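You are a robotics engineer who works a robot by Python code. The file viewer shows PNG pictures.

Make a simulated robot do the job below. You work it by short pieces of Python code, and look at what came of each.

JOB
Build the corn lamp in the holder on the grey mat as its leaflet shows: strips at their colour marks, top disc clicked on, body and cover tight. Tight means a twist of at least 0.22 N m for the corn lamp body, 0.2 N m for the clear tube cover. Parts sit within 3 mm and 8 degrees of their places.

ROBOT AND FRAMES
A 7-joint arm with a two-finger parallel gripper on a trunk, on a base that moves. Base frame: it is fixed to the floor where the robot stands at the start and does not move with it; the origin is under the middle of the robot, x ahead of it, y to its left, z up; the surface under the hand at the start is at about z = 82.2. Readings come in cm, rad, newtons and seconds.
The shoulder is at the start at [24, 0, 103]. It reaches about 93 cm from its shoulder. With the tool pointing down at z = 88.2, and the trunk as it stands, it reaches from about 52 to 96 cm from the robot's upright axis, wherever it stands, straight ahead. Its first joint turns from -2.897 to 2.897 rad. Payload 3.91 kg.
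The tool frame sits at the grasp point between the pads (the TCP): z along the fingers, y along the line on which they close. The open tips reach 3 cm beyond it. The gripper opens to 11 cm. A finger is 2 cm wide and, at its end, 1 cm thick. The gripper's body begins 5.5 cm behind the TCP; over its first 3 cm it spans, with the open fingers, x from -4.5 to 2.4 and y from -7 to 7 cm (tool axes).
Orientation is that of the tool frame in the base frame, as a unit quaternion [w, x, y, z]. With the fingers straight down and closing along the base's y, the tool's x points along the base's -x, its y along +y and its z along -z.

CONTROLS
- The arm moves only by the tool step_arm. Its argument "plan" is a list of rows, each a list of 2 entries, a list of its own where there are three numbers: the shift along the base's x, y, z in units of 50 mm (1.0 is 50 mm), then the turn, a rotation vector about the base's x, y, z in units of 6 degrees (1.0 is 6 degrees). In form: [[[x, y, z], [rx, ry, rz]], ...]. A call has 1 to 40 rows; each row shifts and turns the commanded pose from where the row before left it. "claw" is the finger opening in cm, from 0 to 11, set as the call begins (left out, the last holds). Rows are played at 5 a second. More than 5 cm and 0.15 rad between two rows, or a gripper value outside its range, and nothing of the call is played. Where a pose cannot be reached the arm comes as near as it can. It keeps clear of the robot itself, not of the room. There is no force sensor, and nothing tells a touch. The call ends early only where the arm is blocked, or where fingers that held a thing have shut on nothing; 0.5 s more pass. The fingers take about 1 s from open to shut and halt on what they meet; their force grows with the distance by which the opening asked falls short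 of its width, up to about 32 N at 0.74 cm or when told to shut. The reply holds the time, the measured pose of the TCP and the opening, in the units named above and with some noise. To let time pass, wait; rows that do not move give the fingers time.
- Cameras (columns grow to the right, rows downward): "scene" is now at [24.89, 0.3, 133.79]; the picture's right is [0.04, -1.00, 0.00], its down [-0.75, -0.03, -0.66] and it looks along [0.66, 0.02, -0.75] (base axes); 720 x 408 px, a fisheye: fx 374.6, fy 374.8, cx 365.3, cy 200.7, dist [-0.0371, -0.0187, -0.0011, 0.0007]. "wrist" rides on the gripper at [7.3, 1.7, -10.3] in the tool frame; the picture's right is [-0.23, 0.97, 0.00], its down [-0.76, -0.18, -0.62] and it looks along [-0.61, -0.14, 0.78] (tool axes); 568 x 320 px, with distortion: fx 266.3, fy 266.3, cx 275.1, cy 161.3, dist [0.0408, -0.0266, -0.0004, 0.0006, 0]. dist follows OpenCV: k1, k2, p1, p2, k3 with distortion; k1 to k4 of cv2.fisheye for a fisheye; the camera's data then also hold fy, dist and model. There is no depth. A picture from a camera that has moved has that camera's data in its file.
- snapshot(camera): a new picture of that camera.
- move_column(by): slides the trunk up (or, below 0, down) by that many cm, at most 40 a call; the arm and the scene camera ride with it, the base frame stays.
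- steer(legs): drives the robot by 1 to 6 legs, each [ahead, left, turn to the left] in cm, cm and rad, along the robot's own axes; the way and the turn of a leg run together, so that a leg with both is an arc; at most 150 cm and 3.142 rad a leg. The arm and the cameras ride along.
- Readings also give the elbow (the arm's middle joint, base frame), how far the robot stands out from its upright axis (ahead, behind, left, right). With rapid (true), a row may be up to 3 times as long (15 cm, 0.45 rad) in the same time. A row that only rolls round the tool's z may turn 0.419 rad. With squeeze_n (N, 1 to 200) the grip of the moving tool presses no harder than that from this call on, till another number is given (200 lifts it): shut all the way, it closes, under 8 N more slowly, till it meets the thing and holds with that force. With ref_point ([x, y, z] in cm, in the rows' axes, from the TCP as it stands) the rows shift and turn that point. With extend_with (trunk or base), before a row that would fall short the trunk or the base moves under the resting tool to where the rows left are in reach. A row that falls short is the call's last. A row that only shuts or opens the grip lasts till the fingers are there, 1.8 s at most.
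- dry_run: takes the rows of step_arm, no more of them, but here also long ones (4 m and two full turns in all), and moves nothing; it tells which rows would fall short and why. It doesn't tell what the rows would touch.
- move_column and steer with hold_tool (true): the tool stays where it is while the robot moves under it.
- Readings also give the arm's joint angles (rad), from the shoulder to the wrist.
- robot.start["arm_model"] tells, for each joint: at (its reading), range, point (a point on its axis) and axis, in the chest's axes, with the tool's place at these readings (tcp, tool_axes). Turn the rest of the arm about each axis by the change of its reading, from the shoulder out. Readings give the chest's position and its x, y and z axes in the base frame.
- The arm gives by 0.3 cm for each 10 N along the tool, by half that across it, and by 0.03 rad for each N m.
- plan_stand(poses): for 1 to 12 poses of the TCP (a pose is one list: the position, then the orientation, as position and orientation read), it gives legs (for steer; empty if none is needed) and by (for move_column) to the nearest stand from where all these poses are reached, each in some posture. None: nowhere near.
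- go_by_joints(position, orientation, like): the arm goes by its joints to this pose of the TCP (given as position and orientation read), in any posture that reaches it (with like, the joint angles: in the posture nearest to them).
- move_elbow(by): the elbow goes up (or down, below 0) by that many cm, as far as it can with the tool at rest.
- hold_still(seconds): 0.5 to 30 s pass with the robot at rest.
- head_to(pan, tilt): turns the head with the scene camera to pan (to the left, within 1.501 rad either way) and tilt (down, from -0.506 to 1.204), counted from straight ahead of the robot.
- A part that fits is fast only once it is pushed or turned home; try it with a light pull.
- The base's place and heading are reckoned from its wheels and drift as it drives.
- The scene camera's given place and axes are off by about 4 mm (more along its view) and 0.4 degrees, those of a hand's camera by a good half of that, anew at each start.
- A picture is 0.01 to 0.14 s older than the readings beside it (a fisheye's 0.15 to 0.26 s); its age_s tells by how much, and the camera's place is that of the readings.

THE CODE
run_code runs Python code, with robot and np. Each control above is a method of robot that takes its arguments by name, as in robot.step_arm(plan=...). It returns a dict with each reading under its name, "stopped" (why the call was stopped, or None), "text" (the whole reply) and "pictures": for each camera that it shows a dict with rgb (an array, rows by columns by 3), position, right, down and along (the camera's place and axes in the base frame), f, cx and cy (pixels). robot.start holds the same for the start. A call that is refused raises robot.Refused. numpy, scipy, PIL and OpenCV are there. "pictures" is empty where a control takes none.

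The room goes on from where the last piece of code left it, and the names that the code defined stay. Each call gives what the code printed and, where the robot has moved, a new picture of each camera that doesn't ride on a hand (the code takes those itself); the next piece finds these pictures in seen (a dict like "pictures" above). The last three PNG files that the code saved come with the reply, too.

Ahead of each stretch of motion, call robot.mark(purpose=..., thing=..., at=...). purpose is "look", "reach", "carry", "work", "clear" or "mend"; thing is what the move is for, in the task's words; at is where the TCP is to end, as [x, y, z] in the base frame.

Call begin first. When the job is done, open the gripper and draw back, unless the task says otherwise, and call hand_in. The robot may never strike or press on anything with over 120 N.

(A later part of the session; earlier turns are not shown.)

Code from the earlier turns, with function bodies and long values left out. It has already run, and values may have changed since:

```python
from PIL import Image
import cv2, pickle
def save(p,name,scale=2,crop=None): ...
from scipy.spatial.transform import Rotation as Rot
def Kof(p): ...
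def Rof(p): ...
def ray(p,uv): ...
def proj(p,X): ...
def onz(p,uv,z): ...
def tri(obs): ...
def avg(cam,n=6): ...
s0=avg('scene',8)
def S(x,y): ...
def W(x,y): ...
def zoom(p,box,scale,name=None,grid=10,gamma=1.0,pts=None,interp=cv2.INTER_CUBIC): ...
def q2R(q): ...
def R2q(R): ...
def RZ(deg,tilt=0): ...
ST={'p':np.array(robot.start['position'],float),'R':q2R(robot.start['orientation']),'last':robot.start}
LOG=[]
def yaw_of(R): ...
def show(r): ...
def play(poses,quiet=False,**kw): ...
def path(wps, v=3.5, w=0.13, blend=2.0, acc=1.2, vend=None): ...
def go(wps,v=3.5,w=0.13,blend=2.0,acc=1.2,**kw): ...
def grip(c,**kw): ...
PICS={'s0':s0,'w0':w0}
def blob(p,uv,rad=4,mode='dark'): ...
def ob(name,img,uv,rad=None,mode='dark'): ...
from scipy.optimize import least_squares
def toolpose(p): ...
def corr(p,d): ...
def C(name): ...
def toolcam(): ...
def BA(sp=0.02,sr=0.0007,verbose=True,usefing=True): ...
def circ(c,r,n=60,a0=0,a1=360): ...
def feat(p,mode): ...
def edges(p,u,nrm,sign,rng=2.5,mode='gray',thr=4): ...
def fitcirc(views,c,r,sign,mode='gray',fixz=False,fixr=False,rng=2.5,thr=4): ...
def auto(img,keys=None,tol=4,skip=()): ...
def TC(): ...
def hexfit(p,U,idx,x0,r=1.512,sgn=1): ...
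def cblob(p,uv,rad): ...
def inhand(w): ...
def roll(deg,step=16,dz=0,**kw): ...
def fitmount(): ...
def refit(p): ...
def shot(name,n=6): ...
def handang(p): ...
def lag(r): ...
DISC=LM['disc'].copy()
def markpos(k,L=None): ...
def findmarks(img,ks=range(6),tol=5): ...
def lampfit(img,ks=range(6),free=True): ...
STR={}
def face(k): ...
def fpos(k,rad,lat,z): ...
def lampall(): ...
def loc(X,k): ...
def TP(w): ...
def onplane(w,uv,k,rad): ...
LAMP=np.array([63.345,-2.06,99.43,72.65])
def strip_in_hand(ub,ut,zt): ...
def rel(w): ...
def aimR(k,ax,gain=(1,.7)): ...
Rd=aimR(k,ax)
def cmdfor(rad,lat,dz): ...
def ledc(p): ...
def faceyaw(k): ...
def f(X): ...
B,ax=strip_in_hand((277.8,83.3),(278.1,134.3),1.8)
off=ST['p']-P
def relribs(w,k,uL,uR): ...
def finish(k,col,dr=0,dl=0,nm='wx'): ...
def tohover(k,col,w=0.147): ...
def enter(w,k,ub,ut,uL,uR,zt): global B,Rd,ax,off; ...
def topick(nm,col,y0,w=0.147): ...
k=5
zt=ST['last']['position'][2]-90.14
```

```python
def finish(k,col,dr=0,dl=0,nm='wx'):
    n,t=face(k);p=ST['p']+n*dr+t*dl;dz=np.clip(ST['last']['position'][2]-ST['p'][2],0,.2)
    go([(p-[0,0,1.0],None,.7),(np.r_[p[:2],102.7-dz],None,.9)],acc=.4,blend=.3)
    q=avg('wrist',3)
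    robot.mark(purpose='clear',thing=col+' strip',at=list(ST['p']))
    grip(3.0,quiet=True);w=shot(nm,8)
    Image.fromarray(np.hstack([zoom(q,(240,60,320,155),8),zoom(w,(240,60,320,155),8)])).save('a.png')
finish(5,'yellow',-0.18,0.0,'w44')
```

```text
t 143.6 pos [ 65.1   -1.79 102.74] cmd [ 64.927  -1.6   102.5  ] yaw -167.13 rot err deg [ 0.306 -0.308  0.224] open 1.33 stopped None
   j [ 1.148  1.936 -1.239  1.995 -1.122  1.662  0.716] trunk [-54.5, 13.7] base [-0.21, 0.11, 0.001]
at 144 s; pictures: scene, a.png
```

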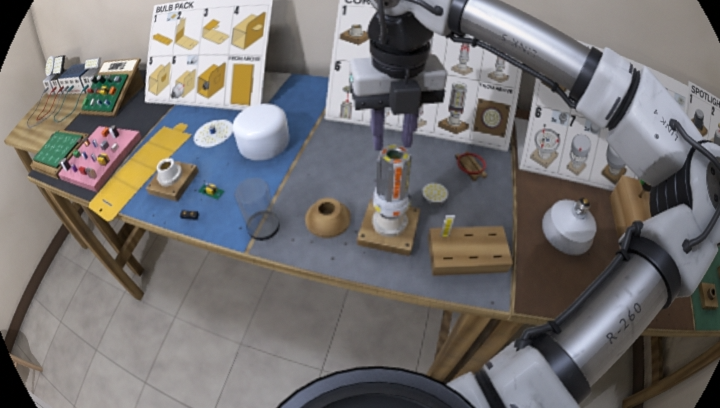

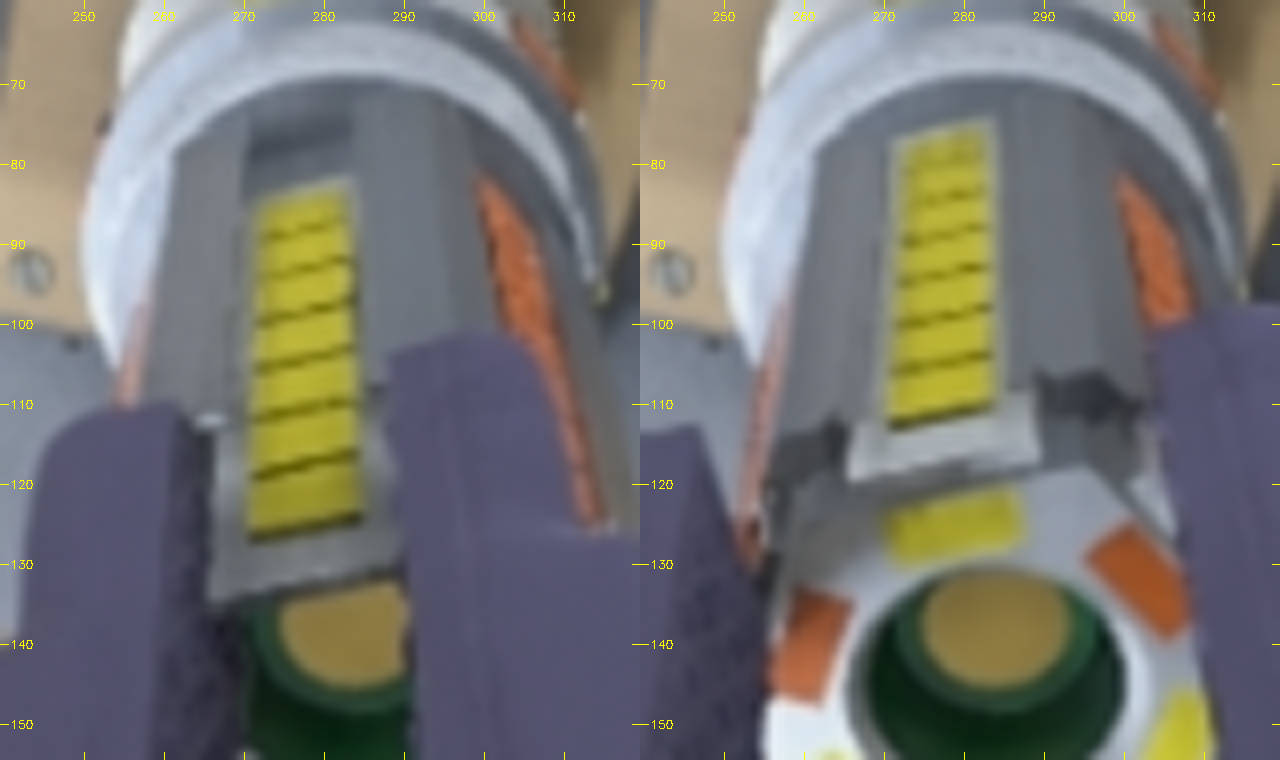

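```python
E=np.array([np.array(l[2]['position'])-l[0] for l in LOG[-14:]]);print(E.T)
ST['p']=ST['p']+np.array([0.08,-0.08,0.2])
a=STR['D'];p=ST['p'].copy();y0=faceyaw(5);y1=2.2
robot.mark(purpose='reach',thing='yellow strip',at=[a[0],a[1],91.9])
pts=[p+[0,0,2.0],np.r_[(p[:2]+a[:2])/2,104.8],np.r_[a[:2],103],np.r_[a[:2],97]]
r=go([(q,RZ(y0+(y1-y0)*f)) for q,f in zip(pts,[.04,.38,.74,1])]+[(np.r_[a[:2],91.92],None,1.3)],blend=1.8,w=.147,claw=3.0)
shot('w45',8);zoom(w45,(235,60,325,160),7,'b.png')
```

```text
[[ 0.082  0.088  0.018  0.085  0.265  0.193  0.193  0.043  0.053  0.053 -0.153  0.128  0.173  0.173]
 [-0.074 -0.122 -0.092 -0.056  0.118  0.076  0.066 -0.119 -0.049 -0.049 -0.035 -0.099 -0.19  -0.18 ]
 [ 0.04   0.05   0.05   0.231  0.249  0.13   0.13   0.26   0.31   0.31   0.251  0.239  0.24   0.23 ]]
t 150.2 pos [ 60.22 -11.03  91.87] cmd [ 60.247 -10.911  91.92 ] yaw 2.29 rot err deg [0.    0.    0.092] open 3.03 stopped None
   j [ 1.415  1.721 -1.374  2.197 -1.332  1.639 -2.375] trunk [-54.5, 13.7] base [-0.21, 0.11, 0.001]
at 150 s; pictures: scene, b.png
```

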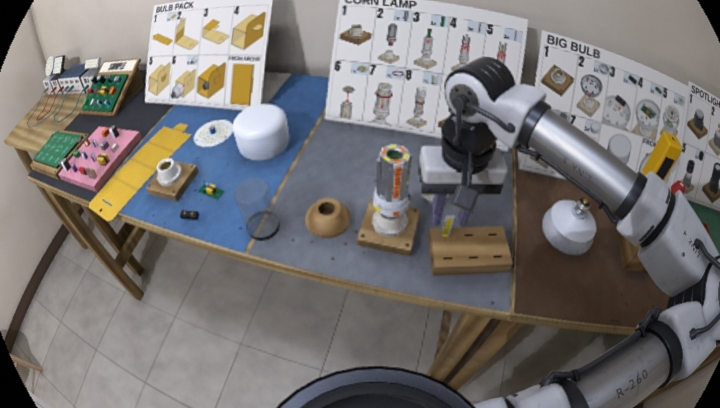

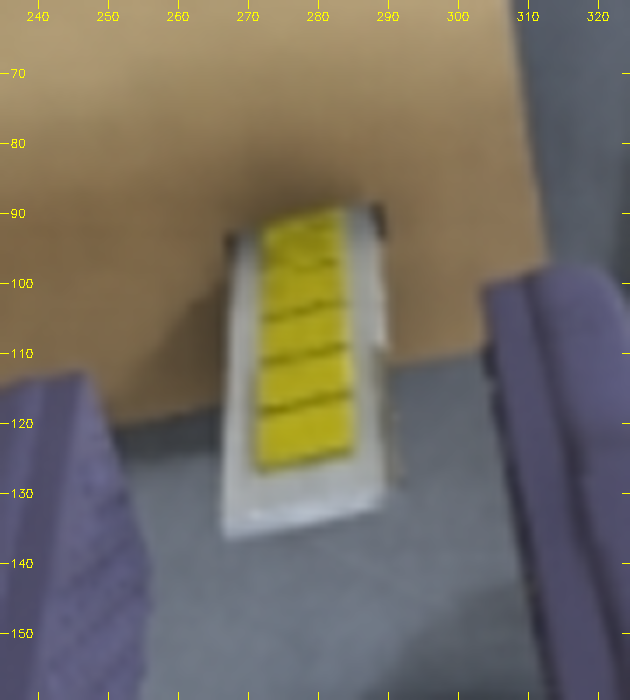

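```python
grip(0,squeeze_n=10)
assert 1.25<ST['last']['opening']<1.45
k=1;zt=ST['last']['position'][2]-90.14;print('zt',zt,faceyaw(1))
r=tohover(k,'yellow')
shot('w46',10);shot('s46',8)
zoom(w46,(245,55,315,145),12,'a.png');zoom(w46,(0,0,568,260),2.4,'b.png',grid=50)
```

```text
t 152.0 pos [ 60.24 -11.03  91.86] cmd [ 60.247 -10.911  91.92 ] yaw 2.29 rot err deg [0.    0.    0.092] open 1.36 stopped None
   j [ 1.414  1.721 -1.374  2.197 -1.332  1.639 -2.375] trunk [-54.5, 13.7] base [-0.21, 0.11, 0.001]
zt 1.7199999999999989 -47.349999999999994
t 155.0 pos [ 62.01  -0.6  109.13] cmd [ 61.937  -0.531 109.049] yaw -47.54 rot err deg [-0.166  0.202 -0.186] open 1.36 stopped None
   j [ 1.145  2.014 -1.121  1.929 -0.948  1.785 -1.351] trunk [-54.5, 13.7] base [-0.21, 0.11, 0.001]
at 155 s; pictures: scene, a.png, b.png
```

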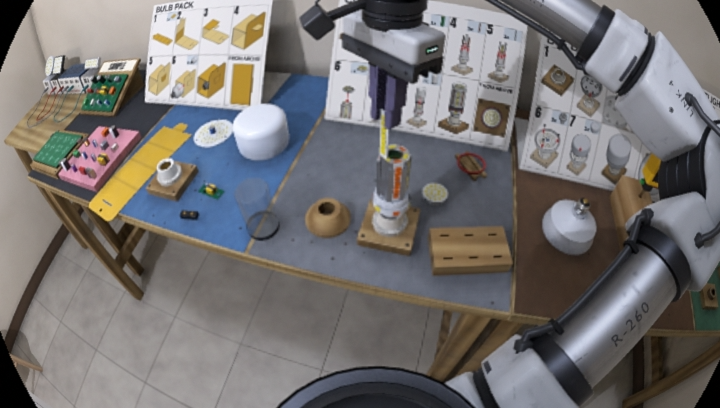

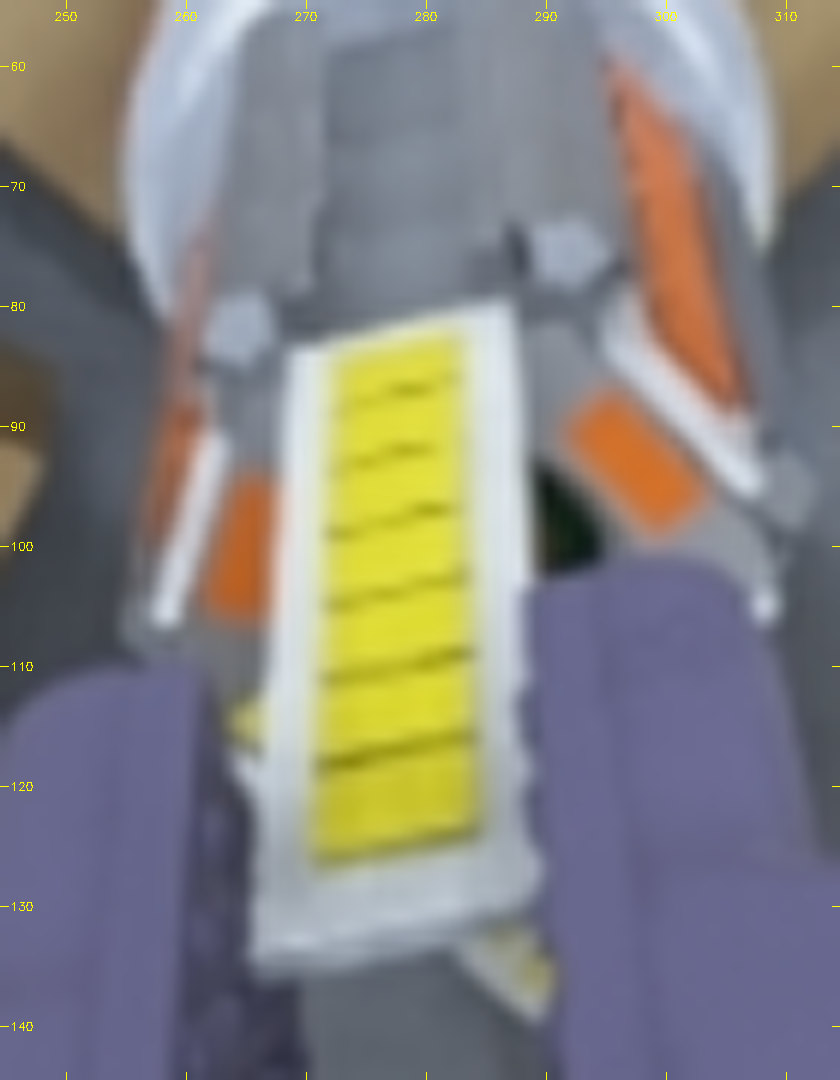

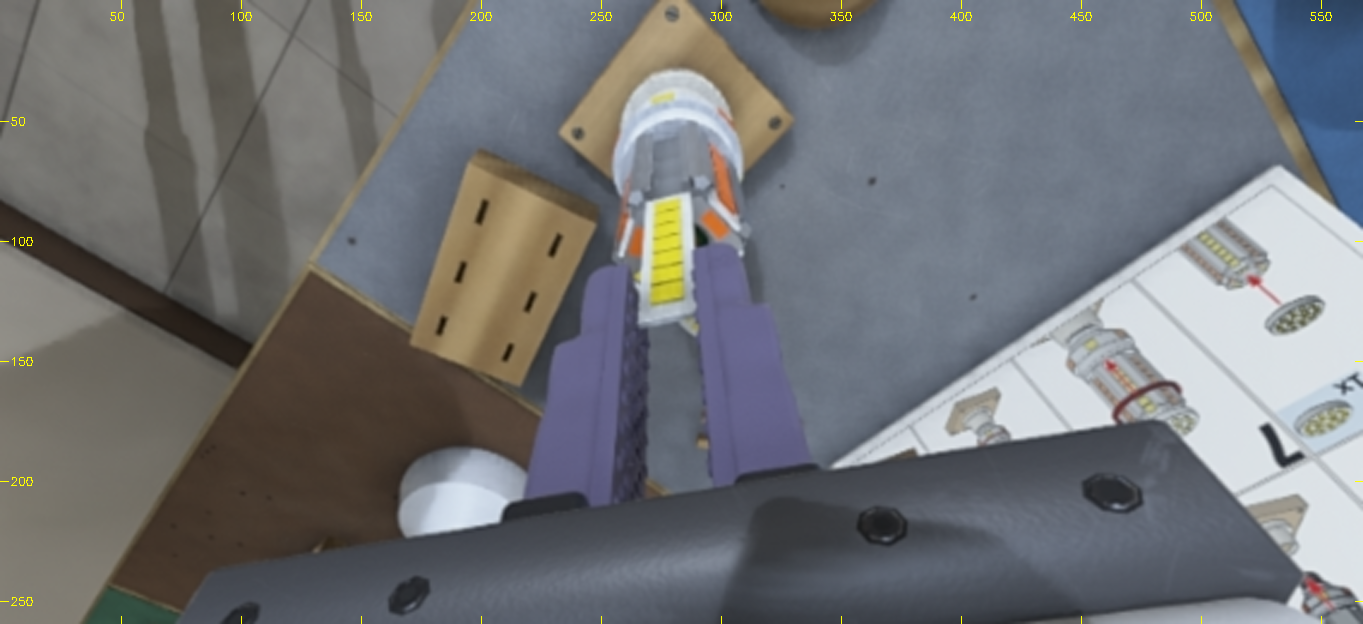

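```python
def enter(w,k,ub,ut,uL,uR,zt):
    global B,ax,off,Rd
    B,ax=strip_in_hand(ub,ut,zt);P,R=relribs(w,k,uL,uR);print('bottom now',loc(P+R.apply(B),k))
    off=ST['p']+ST['R'].apply(B)-(P+R.apply(B));Rd=aimR(k,ax,(1,.3));print('off',off)
    c=lambda rad,dz:fpos(k,rad,0,LAMP[2]+dz)-Rd.apply(B)+off
    return go([(c(2.28,-0.15),Rd,.45),(c(2.02,-0.45),Rd,.2),(c(2.02,-1.0),Rd,.3),(c(2.08,-1.9),Rd,.45)],acc=.3,blend=.1)
r=enter('w46',1,(278,81.4),(277.8,133.6),(264.5,82),(291.8,75.5),1.75)
shot('w47',8);zoom(w47,(245,55,315,145),10,'a.png',gamma=1.1);print(ledc(w46),ledc(w47))
```

```text
in hand: bottom front [-0.048  0.052  8.95 ] top front [ 0.178 -0.047  1.75 ] lean deg [-1.804  0.782]
ribs [ 1.928 -1.144  1.939  1.091]
bottom now [2.296 0.069 0.737]
off [-0.044  0.023 -0.064]
t 157.3 pos [ 62.07  -0.81 106.29] cmd [ 62.039  -0.689 106.413] yaw -47.44 rot err deg [-0.268  0.089 -0.082] open 1.36 stopped None
   j [ 1.148  1.983 -1.159  1.981 -0.991  1.749 -1.34 ] trunk [-54.5, 13.7] base [-0.21, 0.11, 0.001]
(np.int64(84), np.int64(125), np.float64(41.58), np.float64(104.54)) (np.int64(85), np.int64(125), np.float64(40.9), np.float64(104.83))
at 157 s; pictures: scene, a.png
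```

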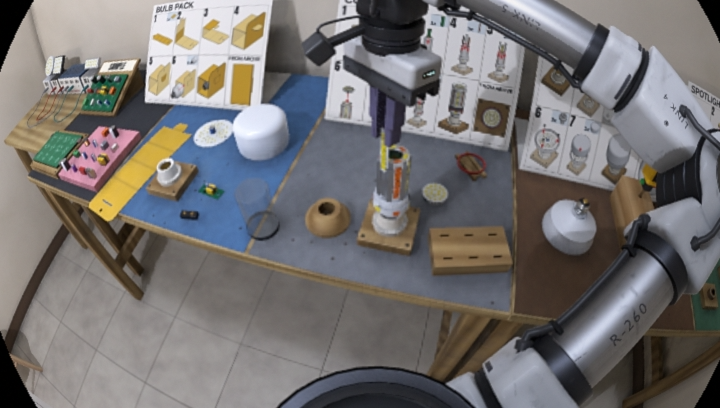

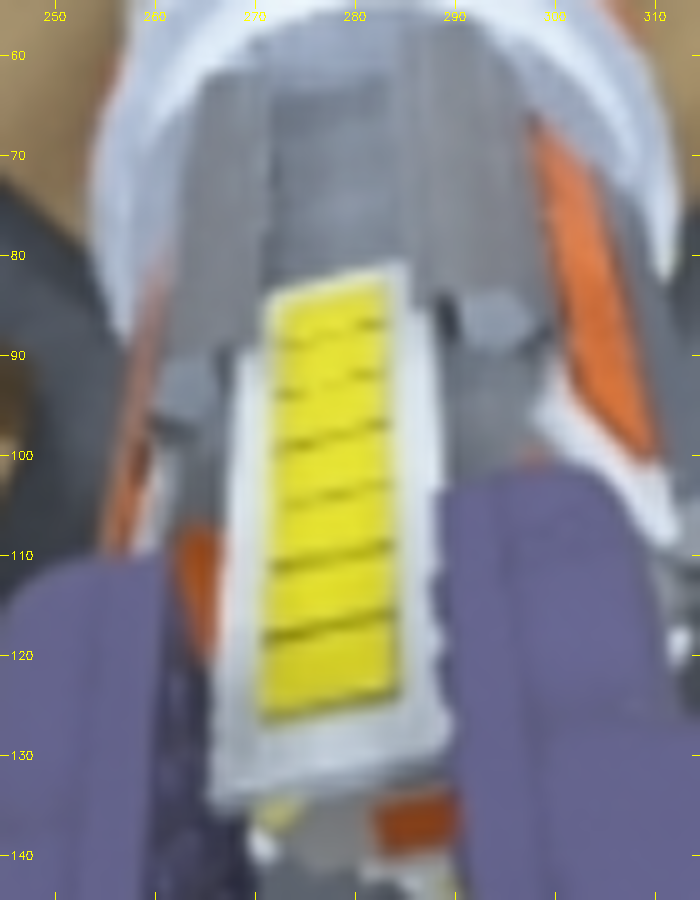

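```python
finish(1,'yellow',-0.06,0.03,'w48')
ims=[]
for w in ['s0','s22','w0','w1','w2','w3','w5','w7']:
    u=proj(C(w),DISC);r_=np.linalg.norm(proj(C(w),circ(DISC,2.3,12))-u,axis=1).max()*1.45
    a=cv2.getRectSubPix(PICS[w]['rgb'],(int(2*r_),int(2*r_)),(float(u[0]),float(u[1])));ims.append(cv2.resize(a,(340,340),interpolation=cv2.INTER_CUBIC))
Image.fromarray(np.vstack([np.hstack(ims[:4]),np.hstack(ims[4:])])).save('b.png')
```

```text
t 159.0 pos [ 62.18  -0.7  102.62] cmd [ 62.102  -0.713 102.7  ] yaw -47.29 rot err deg [-0.175  0.297  0.07 ] open 1.36 stopped None
   j [ 1.152  1.937 -1.218  2.042 -1.051  1.696 -1.323] trunk [-54.5, 13.7] base [-0.21, 0.11, 0.001]
at 160 s; pictures: scene, a.png, b.png
```

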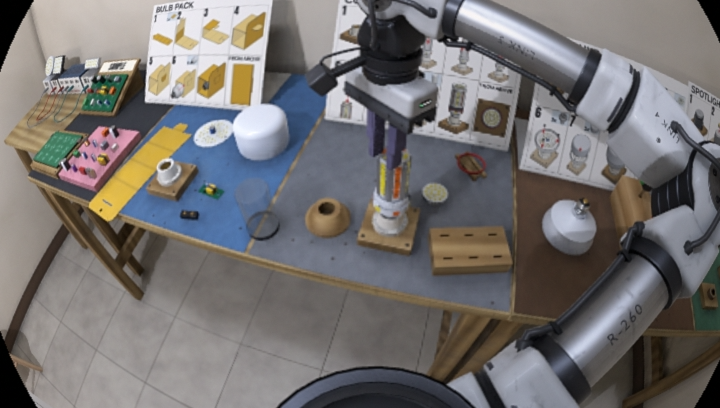

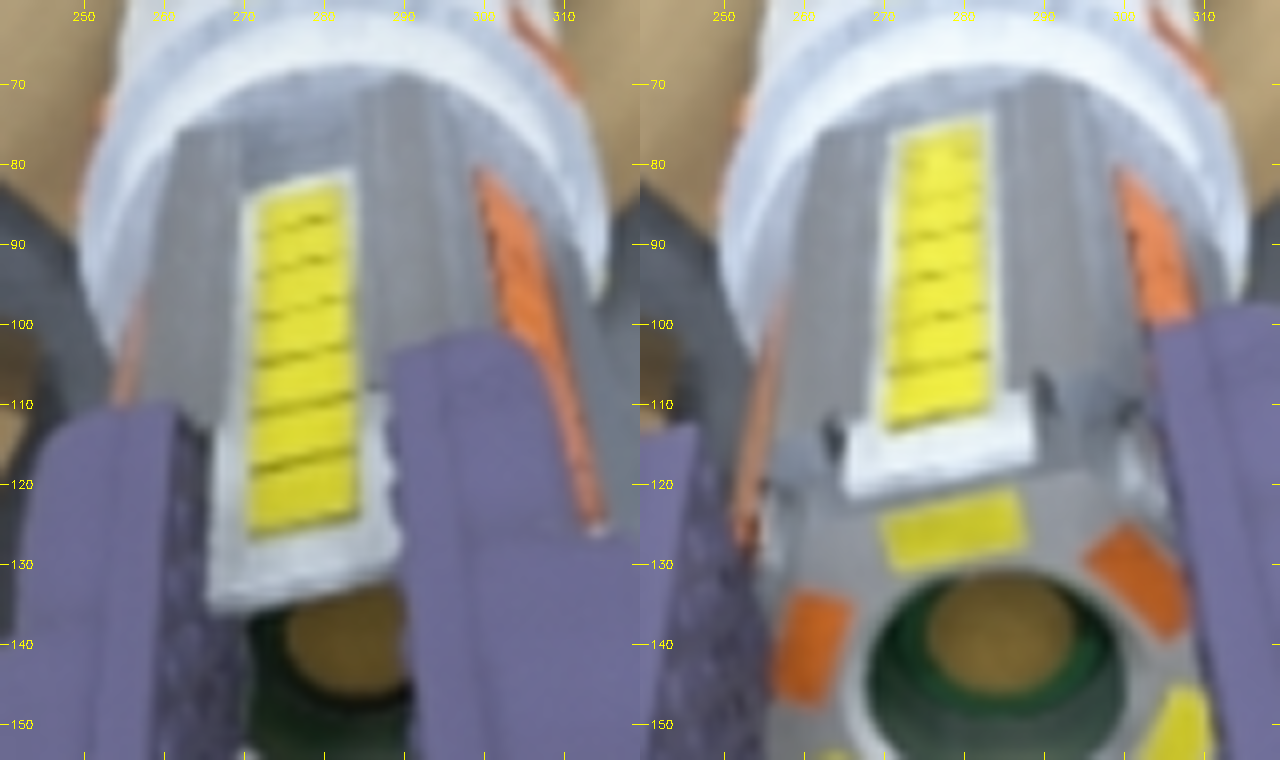

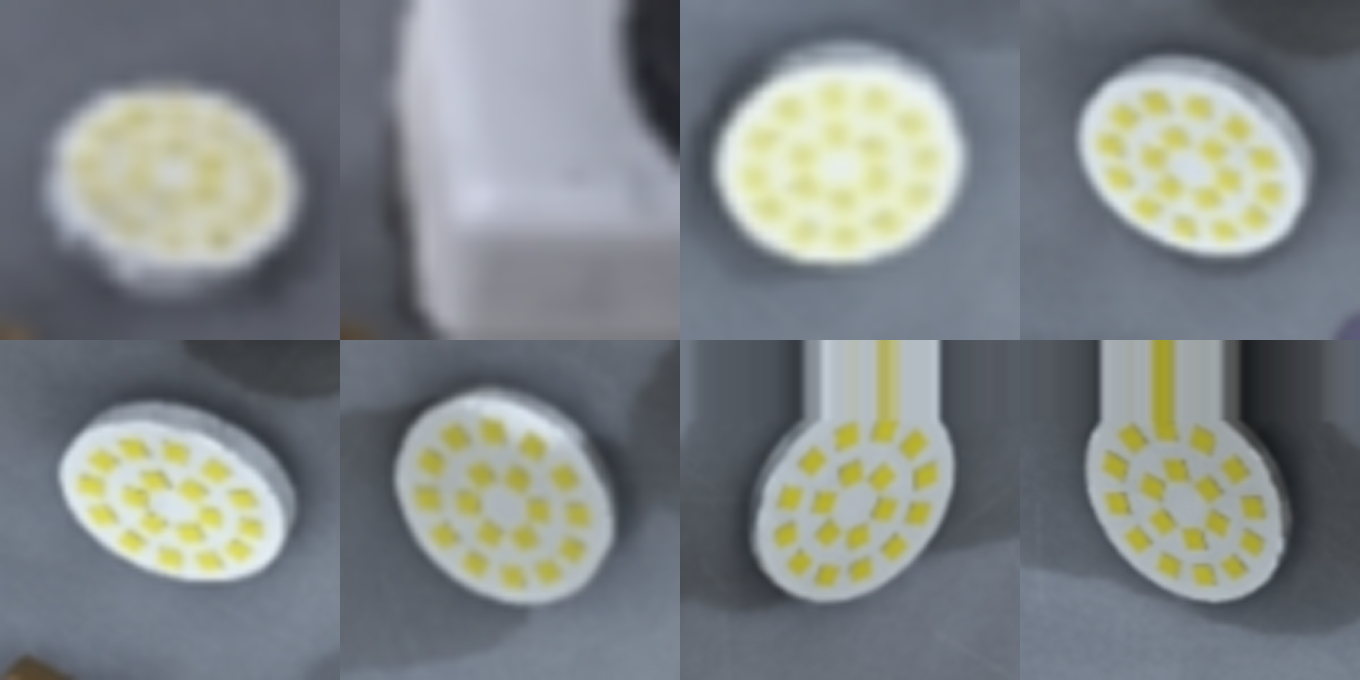

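```python
dc=fitcirc([('w0',-70,70),('w1',-130,0),('w2',-130,20),('w3',-80,70),('w5',170,330),('w7',-70,70),('w15',-70,70),('s0',-90,70)],(70.9,-10.45,83.5),2.35,-1,rng=4)
shot('s48',30)
a=zoom(w46,(485,80,568,190),9,grid=0);a=np.array(Image.fromarray(a).rotate(135,Image.BICUBIC,expand=True));Image.fromarray(a).save('a.png')
sm=dict(s0);sm['rgb']=np.mean([PICS[s]['rgb'].astype(float) for s in ['s0','s1','s2']],0).astype(np.uint8)
Image.fromarray(np.vstack([np.hstack([zoom(p,(415,177,455,212),16,gamma=.9) for p in [sm,s48]]),np.hstack([zoom(w1,(128,103,168,138),16),zoom(w2,(104,138,144,173),16)])])).save('b.png')
Image.fromarray(np.hstack([zoom(w7,(20,200,100,265),9,grid=0)[::-1,::-1],zoom(w3,(10,185,90,250),9,grid=0)[::-1,::-1]])).save('c.png')
```

```text
circle [ 70.95  -10.447  83.535   2.398] n 482 med 0.12
at 160 s; pictures: a.png, b.png, c.png
```

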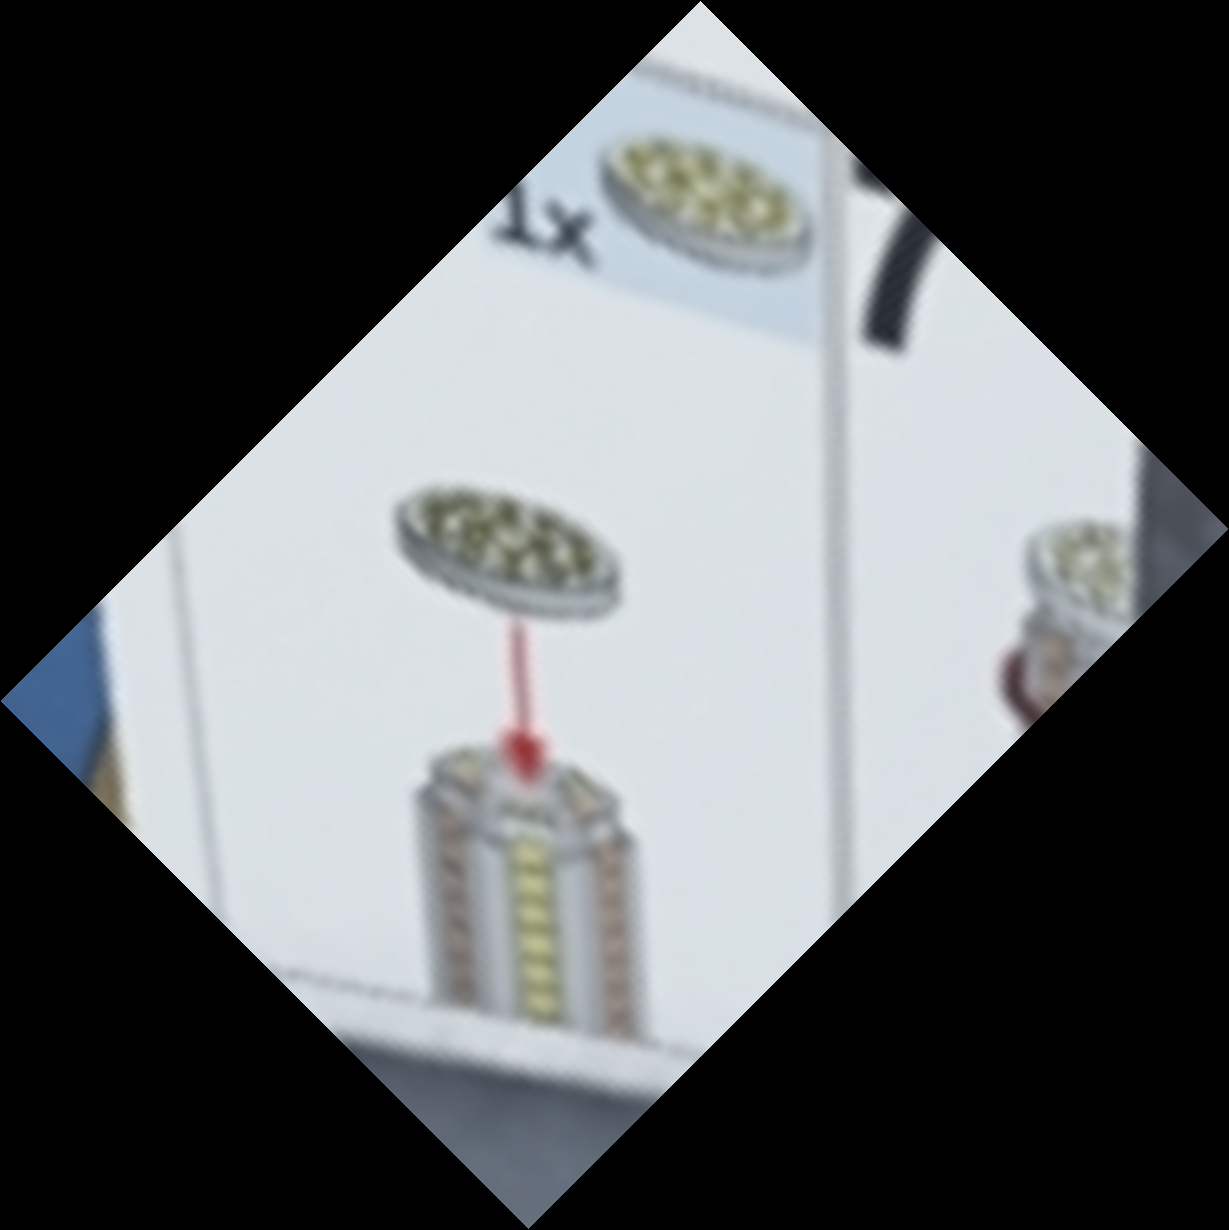

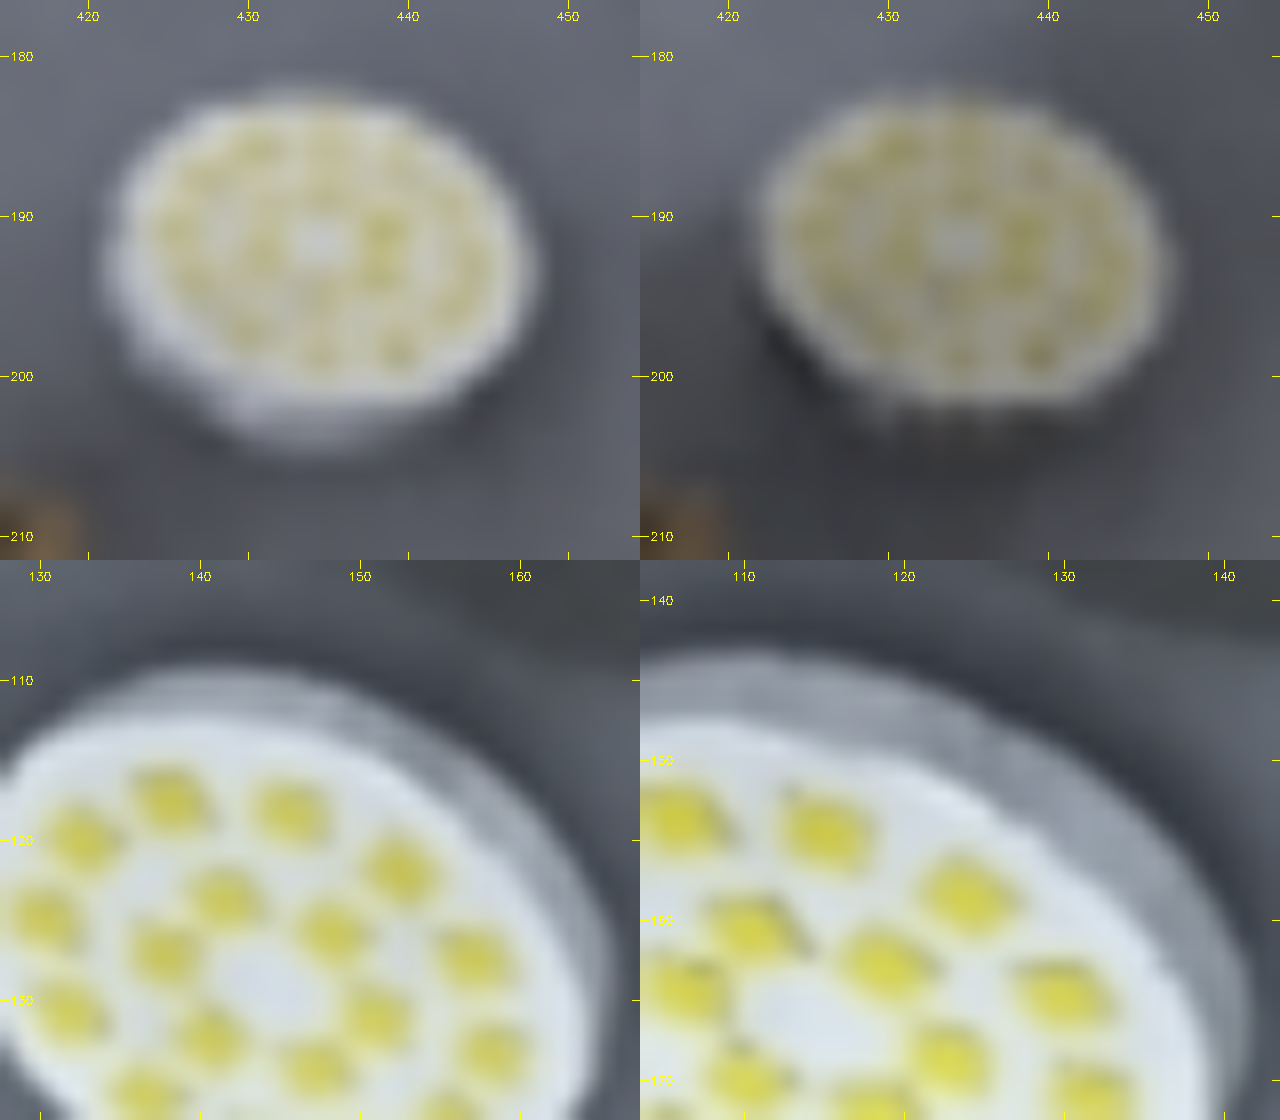

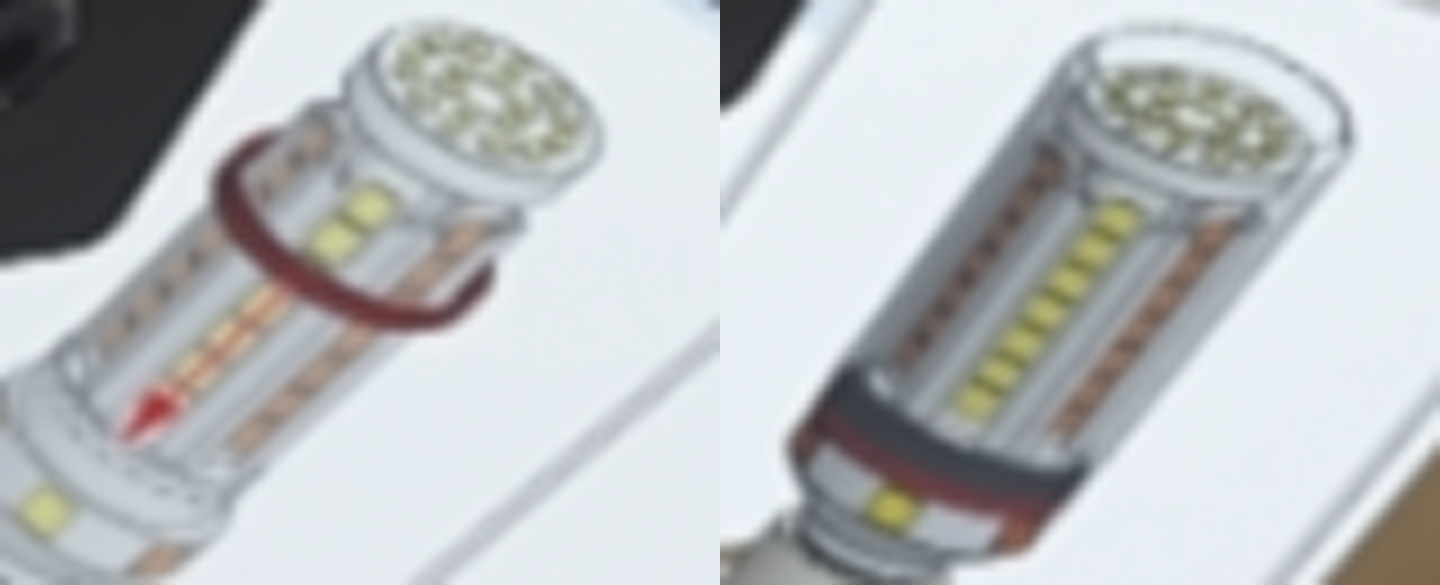

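```python
p=ST['p'].copy()
robot.mark(purpose='reach',thing='top disc',at=[70.95,-10.45,85.5])
r=go([(p+[0,0,2.2],RZ(-44)),((70.95,-10.42,103.5),RZ(0)),((70.95,-10.42,96),RZ(12.65)),((70.95,-10.42,88.5),None),((70.95,-10.42,85.5),None,1.3)],blend=2.0,w=.14,claw=6.2)
shot('w49',8);auto('w49')
P,R=TP('w49');d=fitcirc([('w49',-60,80)],dc[:3],2.398,-1,fixz=True,fixr=True,rng=4);print(P,R.inv().apply(d[:3]-P))
zoom(w49,(0,0,568,260),2.4,'a.png',grid=50,pts=proj(C('w49'),circ(d[:3],d[3])))
```

```text
t 163.2 pos [ 70.99 -10.22  85.52] cmd [ 70.95 -10.42  85.5 ] yaw 12.74 rot err deg [-0.013  0.114  0.094] open 6.24 stopped None
   j [ 1.155  1.595 -1.513  1.878 -1.529  1.621 -2.639] trunk [-54.5, 13.7] base [-0.21, 0.11, 0.001]
w49 [('scBL', [0.6, 2.0]), ('d2', [1.1, 1.0]), ('d6', [0.9, 1.4])]
circle [ 71.023 -10.348  83.535   2.398] n 62 med 0.07
[ 70.984 -10.225  85.525] [-0.016 -0.129  1.99 ]
at 163 s; pictures: scene, a.png
```

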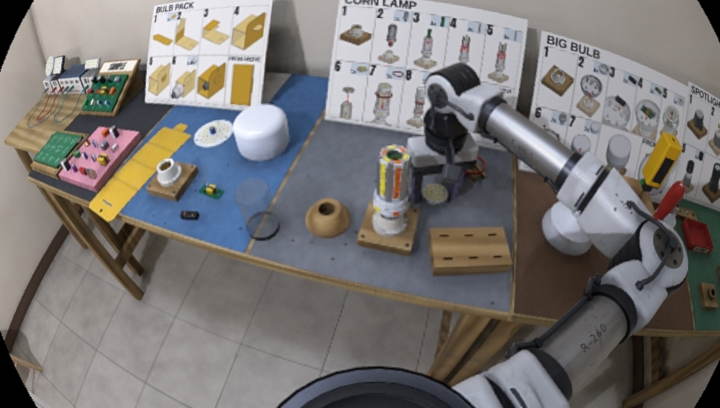

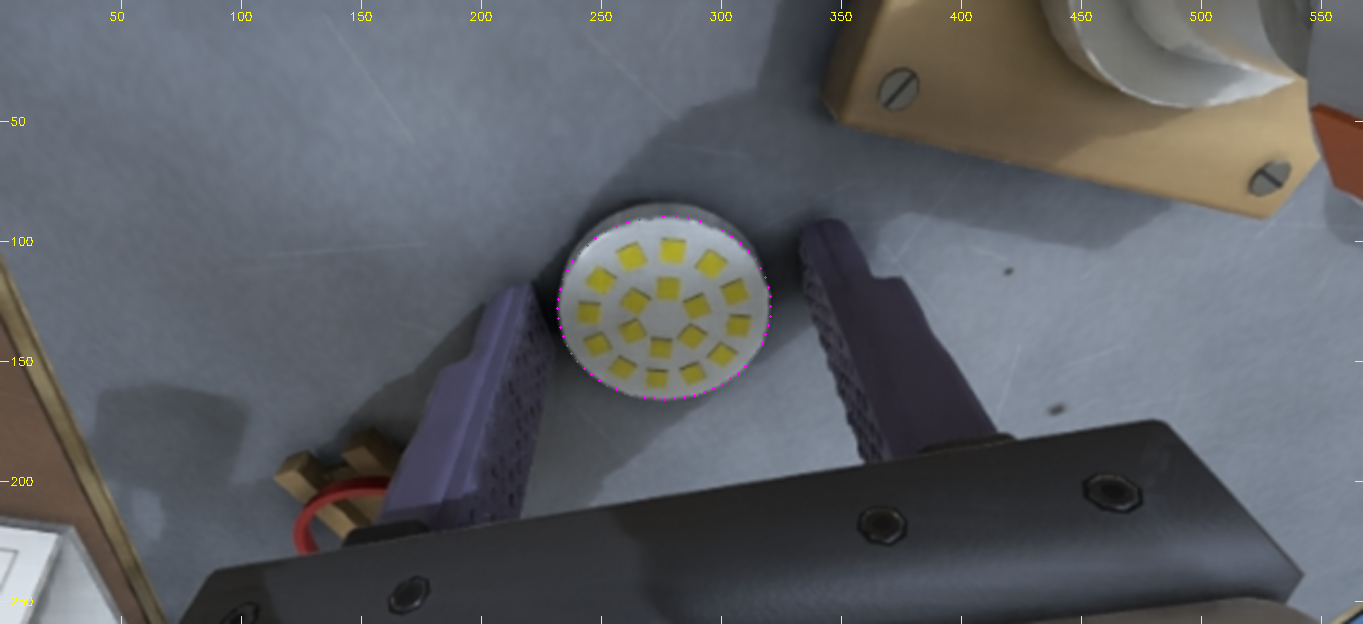

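```python
play([(ST['p']+[0.03,-0.1,0],ST['R'])],claw=0,squeeze_n=25)
if ST['last']['opening']>4.9: grip(0,squeeze_n=25)
assert 4.4<ST['last']['opening']<4.9
shot('w50',6);p=ST['p'].copy()
robot.mark(purpose='carry',thing='top disc',at=[63.34,-2.06,102.15])
r=go([(np.r_[p[:2],96],None),(np.r_[p[:2],105.5],RZ(0)),((63.34,-2.06,105.3),RZ(-17.35)),((63.34,-2.06,103.4),None,1.0)],blend=1.8)
shot('w51',10);shot('s51',10);auto('w51');auto('s51')
zoom(w51,(200,20,360,180),6,'a.png');zoom(s51,(360,115,430,200),10,'b.png',gamma=.8)
```

```text
t 164.1 pos [ 70.97 -10.48  85.6 ] cmd [ 70.98 -10.52  85.5 ] yaw 12.74 rot err deg [-0.013  0.114  0.094] open 4.67 stopped None
   j [ 1.159  1.595 -1.513  1.878 -1.529  1.621 -2.642] trunk [-54.5, 13.7] base [-0.21, 0.11, 0.001]
t 167.3 pos [ 63.28  -2.14 103.25] cmd [ 63.34  -2.06 103.4 ] yaw -17.36 rot err deg [-0.261 -0.192 -0.012] open 4.66 stopped None
   j [ 1.15   1.913 -1.203  2.014 -1.103  1.735 -1.873] trunk [-54.5, 13.7] base [-0.21, 0.11, 0.001]
w51 [('scFR', [-0.8, 0.3]), ('scBL', [-0.9, 0.0]), ('d7', [-1.0, 0.0])]
s51 [('scFR', [0.0, -0.1]), ('scFL', [0.2, 0.1]), ('d4', [-0.1, 0.0]), ('d7', [-0.2, 0.7]), ('d8', [0.1, 0.1]), ('d9', [-0.0, 0.1]), ('d10', [0.1, -0.1]), ('d12', [0.2, 0.1])]
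at 167 s; pictures: scene, a.png, b.png
```

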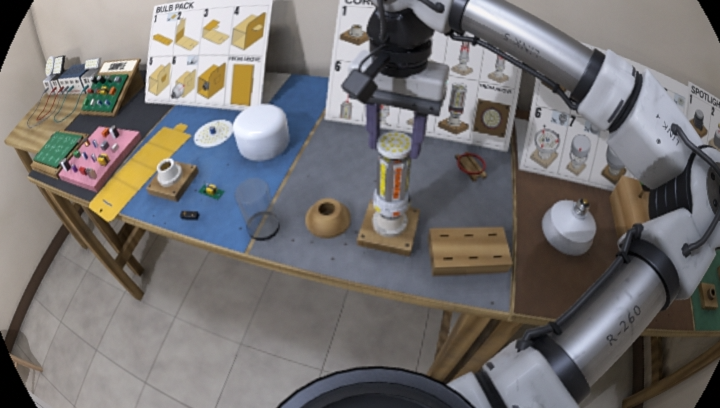

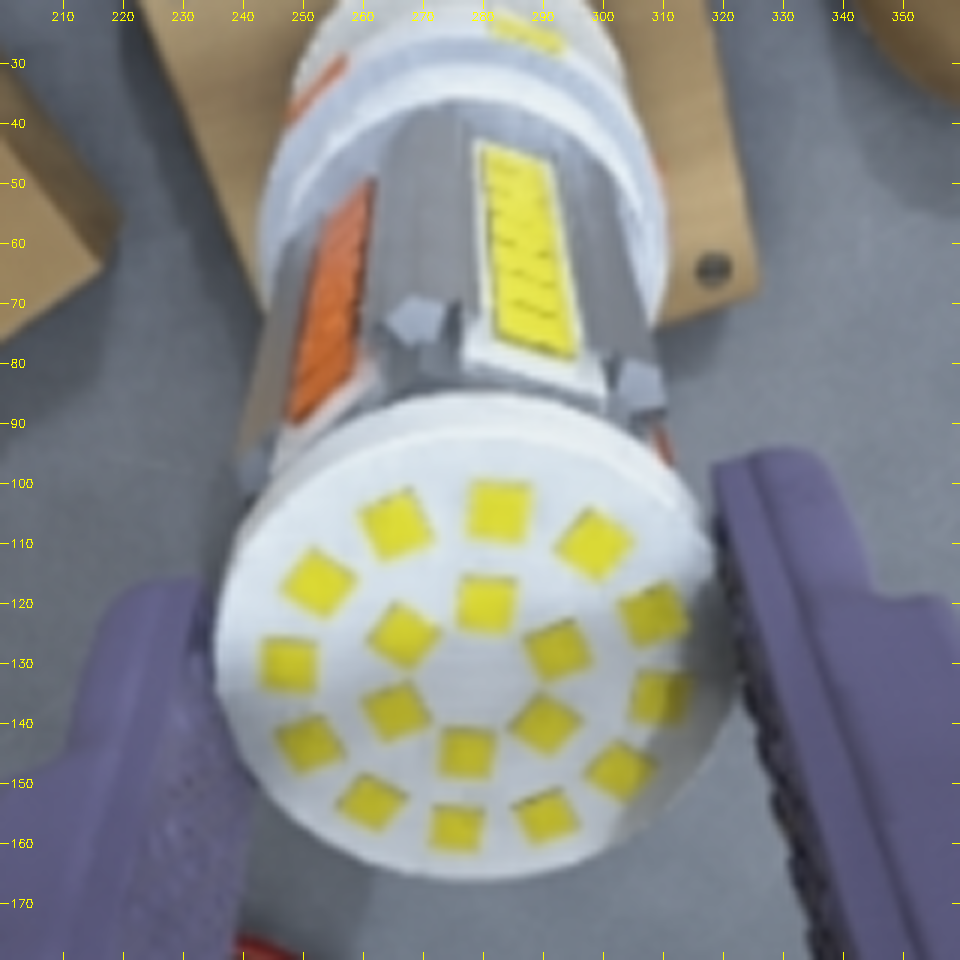

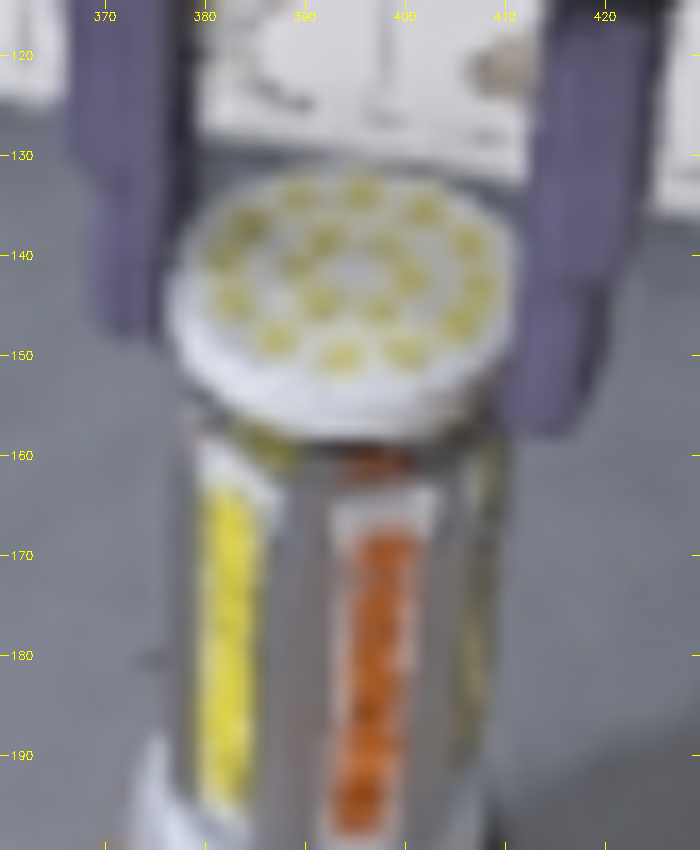

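```python
from scipy import ndimage as ndi
def leds(p,c=(279,132),R=42):
    a=p['rgb'].astype(float);f=((a[...,0]+a[...,1])/2-a[...,2])/(a[...,1]+10);yy,xx=np.mgrid[:f.shape[0],:f.shape[1]]
    m=(f>.25)&(np.hypot(xx-c[0],(yy-c[1])*1.15)<R);lab,n=ndi.label(m);U=[]
    for i in range(1,n+1):
        mm=lab==i
        if 25<mm.sum()<160:
            w=np.clip((f-.1)/.3,0,1)*ndi.binary_dilation(mm);U.append([(w*xx).sum()/w.sum(),(w*yy).sum()/w.sum()])
    return np.array(U)
X=onz(C('w49'),leds(w49,(277,130)),83.58);c=X.mean(0);rr=np.linalg.norm(X-c,axis=1);print(len(X),c,rr[rr<1.2].mean(),rr[rr>1.2].mean());RI,RO=rr[rr<1.2].mean(),rr[rr>1.2].mean()
def discfit(w,z0,c=(279,132),R=42,cam=None):
    p=cam or C(w);U=leds(PICS[w],c,R);X=onz(p,U,z0);c=X.mean(0);d=X-c;r=np.linalg.norm(d,axis=1);an=np.arctan2(d[:,1],d[:,0]);a0=np.angle(np.exp(12j*an).mean())/12
    an=np.round((an-a0)/(np.pi/6))*np.pi/6+a0;r=np.where(r<1.2,RI,RO);M=np.c_[r*np.cos(an),r*np.sin(an),0*r]
    s=least_squares(lambda x:(proj(p,x[:3]+Rot.from_rotvec(x[3:]).apply(M))-U).ravel(),np.r_[c,0,0,0]);print(w,len(U),'disc',s.x[:3],np.degrees(s.x[3:]),np.abs(s.fun).max().round(2));return s.x[:3]
for w in ['w50','w51']: discfit(w,2.0,cam=TC())
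D=discfit('w51',101.3)
rb=loc(onz(C('w51'),[(269,73),(306,83.5)],LAMP[2]-.75),1);print(rb);dd=rb.mean(0)-[1.975,0,0];n,t=face(1);Lw=LAMP[:3]+n*dd[0]+t*dd[1];print('lamp seen at',Lw)
col=fitcirc([('w51',110,215)],LAMP[:3]-[0,0,7.25],2.43,1,fixz=True,fixr=True)
print(onz(C('s51'),(395,141.5),D[2]))
```

```text
18 [ 71.059 -10.352  83.58 ] 0.7945435452854047 1.6937107338923967
w50 18 disc [-0.1   -0.007  1.917] [-0.163  0.412 -0.021] 0.18
w51 18 disc [-0.087 -0.002  1.898] [-0.487  0.242 -0.146] 0.1
w51 18 disc [ 63.415  -2.142 101.339] [ 0.311 -0.023  0.1  ] 0.1
[[ 1.936 -1.189 -0.75 ]
 [ 1.961  1.029 -0.75 ]]
lamp seen at [63.304 -2.134 99.43 ]
circle [63.233 -2.07  92.18   2.43 ] n 61 med 0.09
[ 63.703  -2.072 101.339]
at 167 s; pictures: none, as the robot has not moved
```

```python
X=onz(C('w51'),leds(w51),D[2]);P,R=TP('w51')
tips=P+R.apply(np.array([[a,b*2.34,3] for a in (1,-1) for b in (1,-1)]))
pts=np.vstack([X,circ(D-[0,0,.05],2.39),circ(D-[0,0,.75],2.39,30,90,270),markpos(range(6)),tips])
zoom(s51,(365,122,425,172),18,'a.png',pts=proj(C('s51'),pts))
print(fitcirc([('s51',-70,80)],D-[0,0,.05],2.39,-1,fixz=True,fixr=True),P)
```

```text
circle [ 63.64   -2.032 101.289   2.39 ] n 58 med 0.25
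[ 63.64   -2.032 101.289   2.39 ] [ 63.329  -2.106 103.237]
at 167 s; pictures: a.png
```

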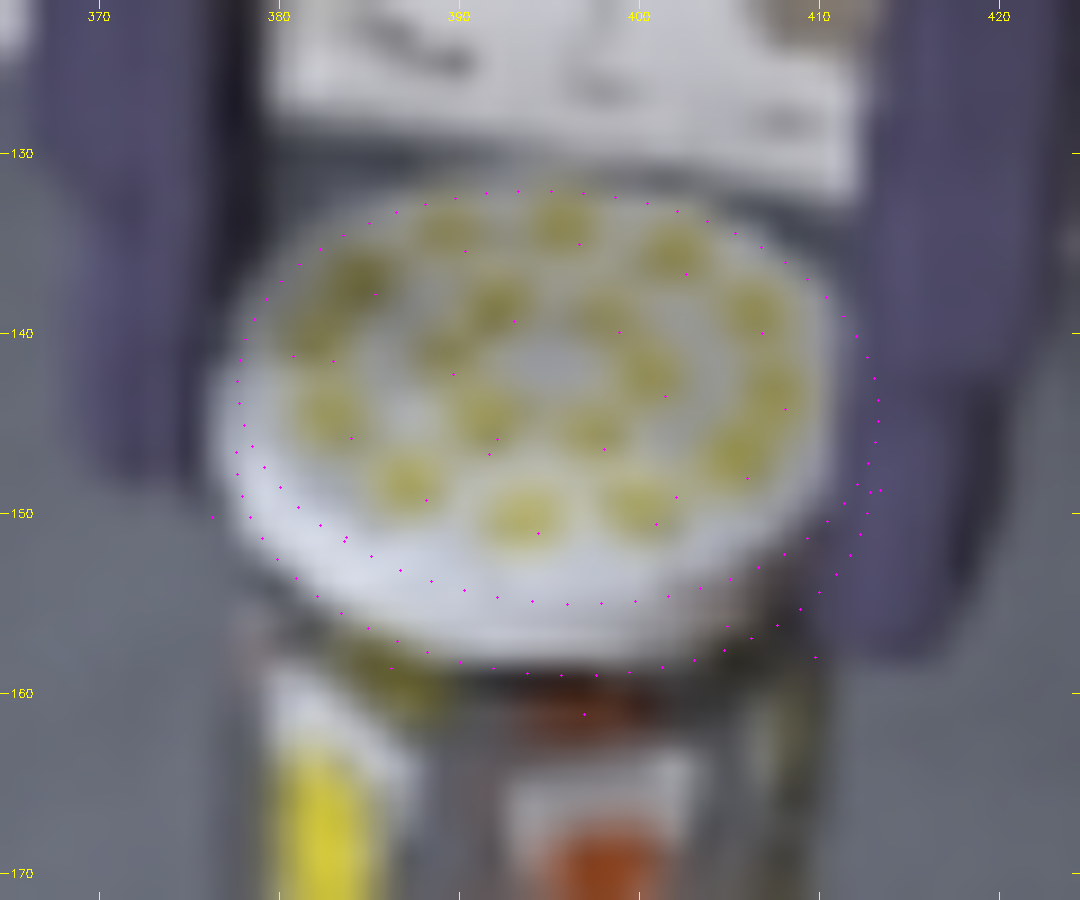

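```python
p=ST['p']+[-0.13,0.0,0]
r=go([(p-[0,0,.25],None,.3),(np.r_[p[:2],102.25],None,.3)],acc=.3,blend=.1)
shot('w52',8);shot('s52',8)
discfit('w52',2.0,cam=TC());D=discfit('w52',100.2)
zoom(w52,(220,50,340,180),6,'a.png');zoom(s52,(360,125,430,185),12,'b.png',gamma=.8)
```

```text
t 168.7 pos [ 63.18  -2.03 102.28] cmd [ 63.21  -2.06 102.25] yaw -17.25 rot err deg [-0.244 -0.079  0.102] open 4.66 stopped None
   j [ 1.154  1.901 -1.218  2.032 -1.117  1.723 -1.868] trunk [-54.5, 13.7] base [-0.21, 0.11, 0.001]
w52 18 disc [-0.086 -0.001  1.894] [-0.47   0.423 -0.118] 0.1
w52 18 disc [ 63.269  -2.068 100.4  ] [0.343 0.256 0.054] 0.1
at 169 s; pictures: scene, a.png, b.png
```

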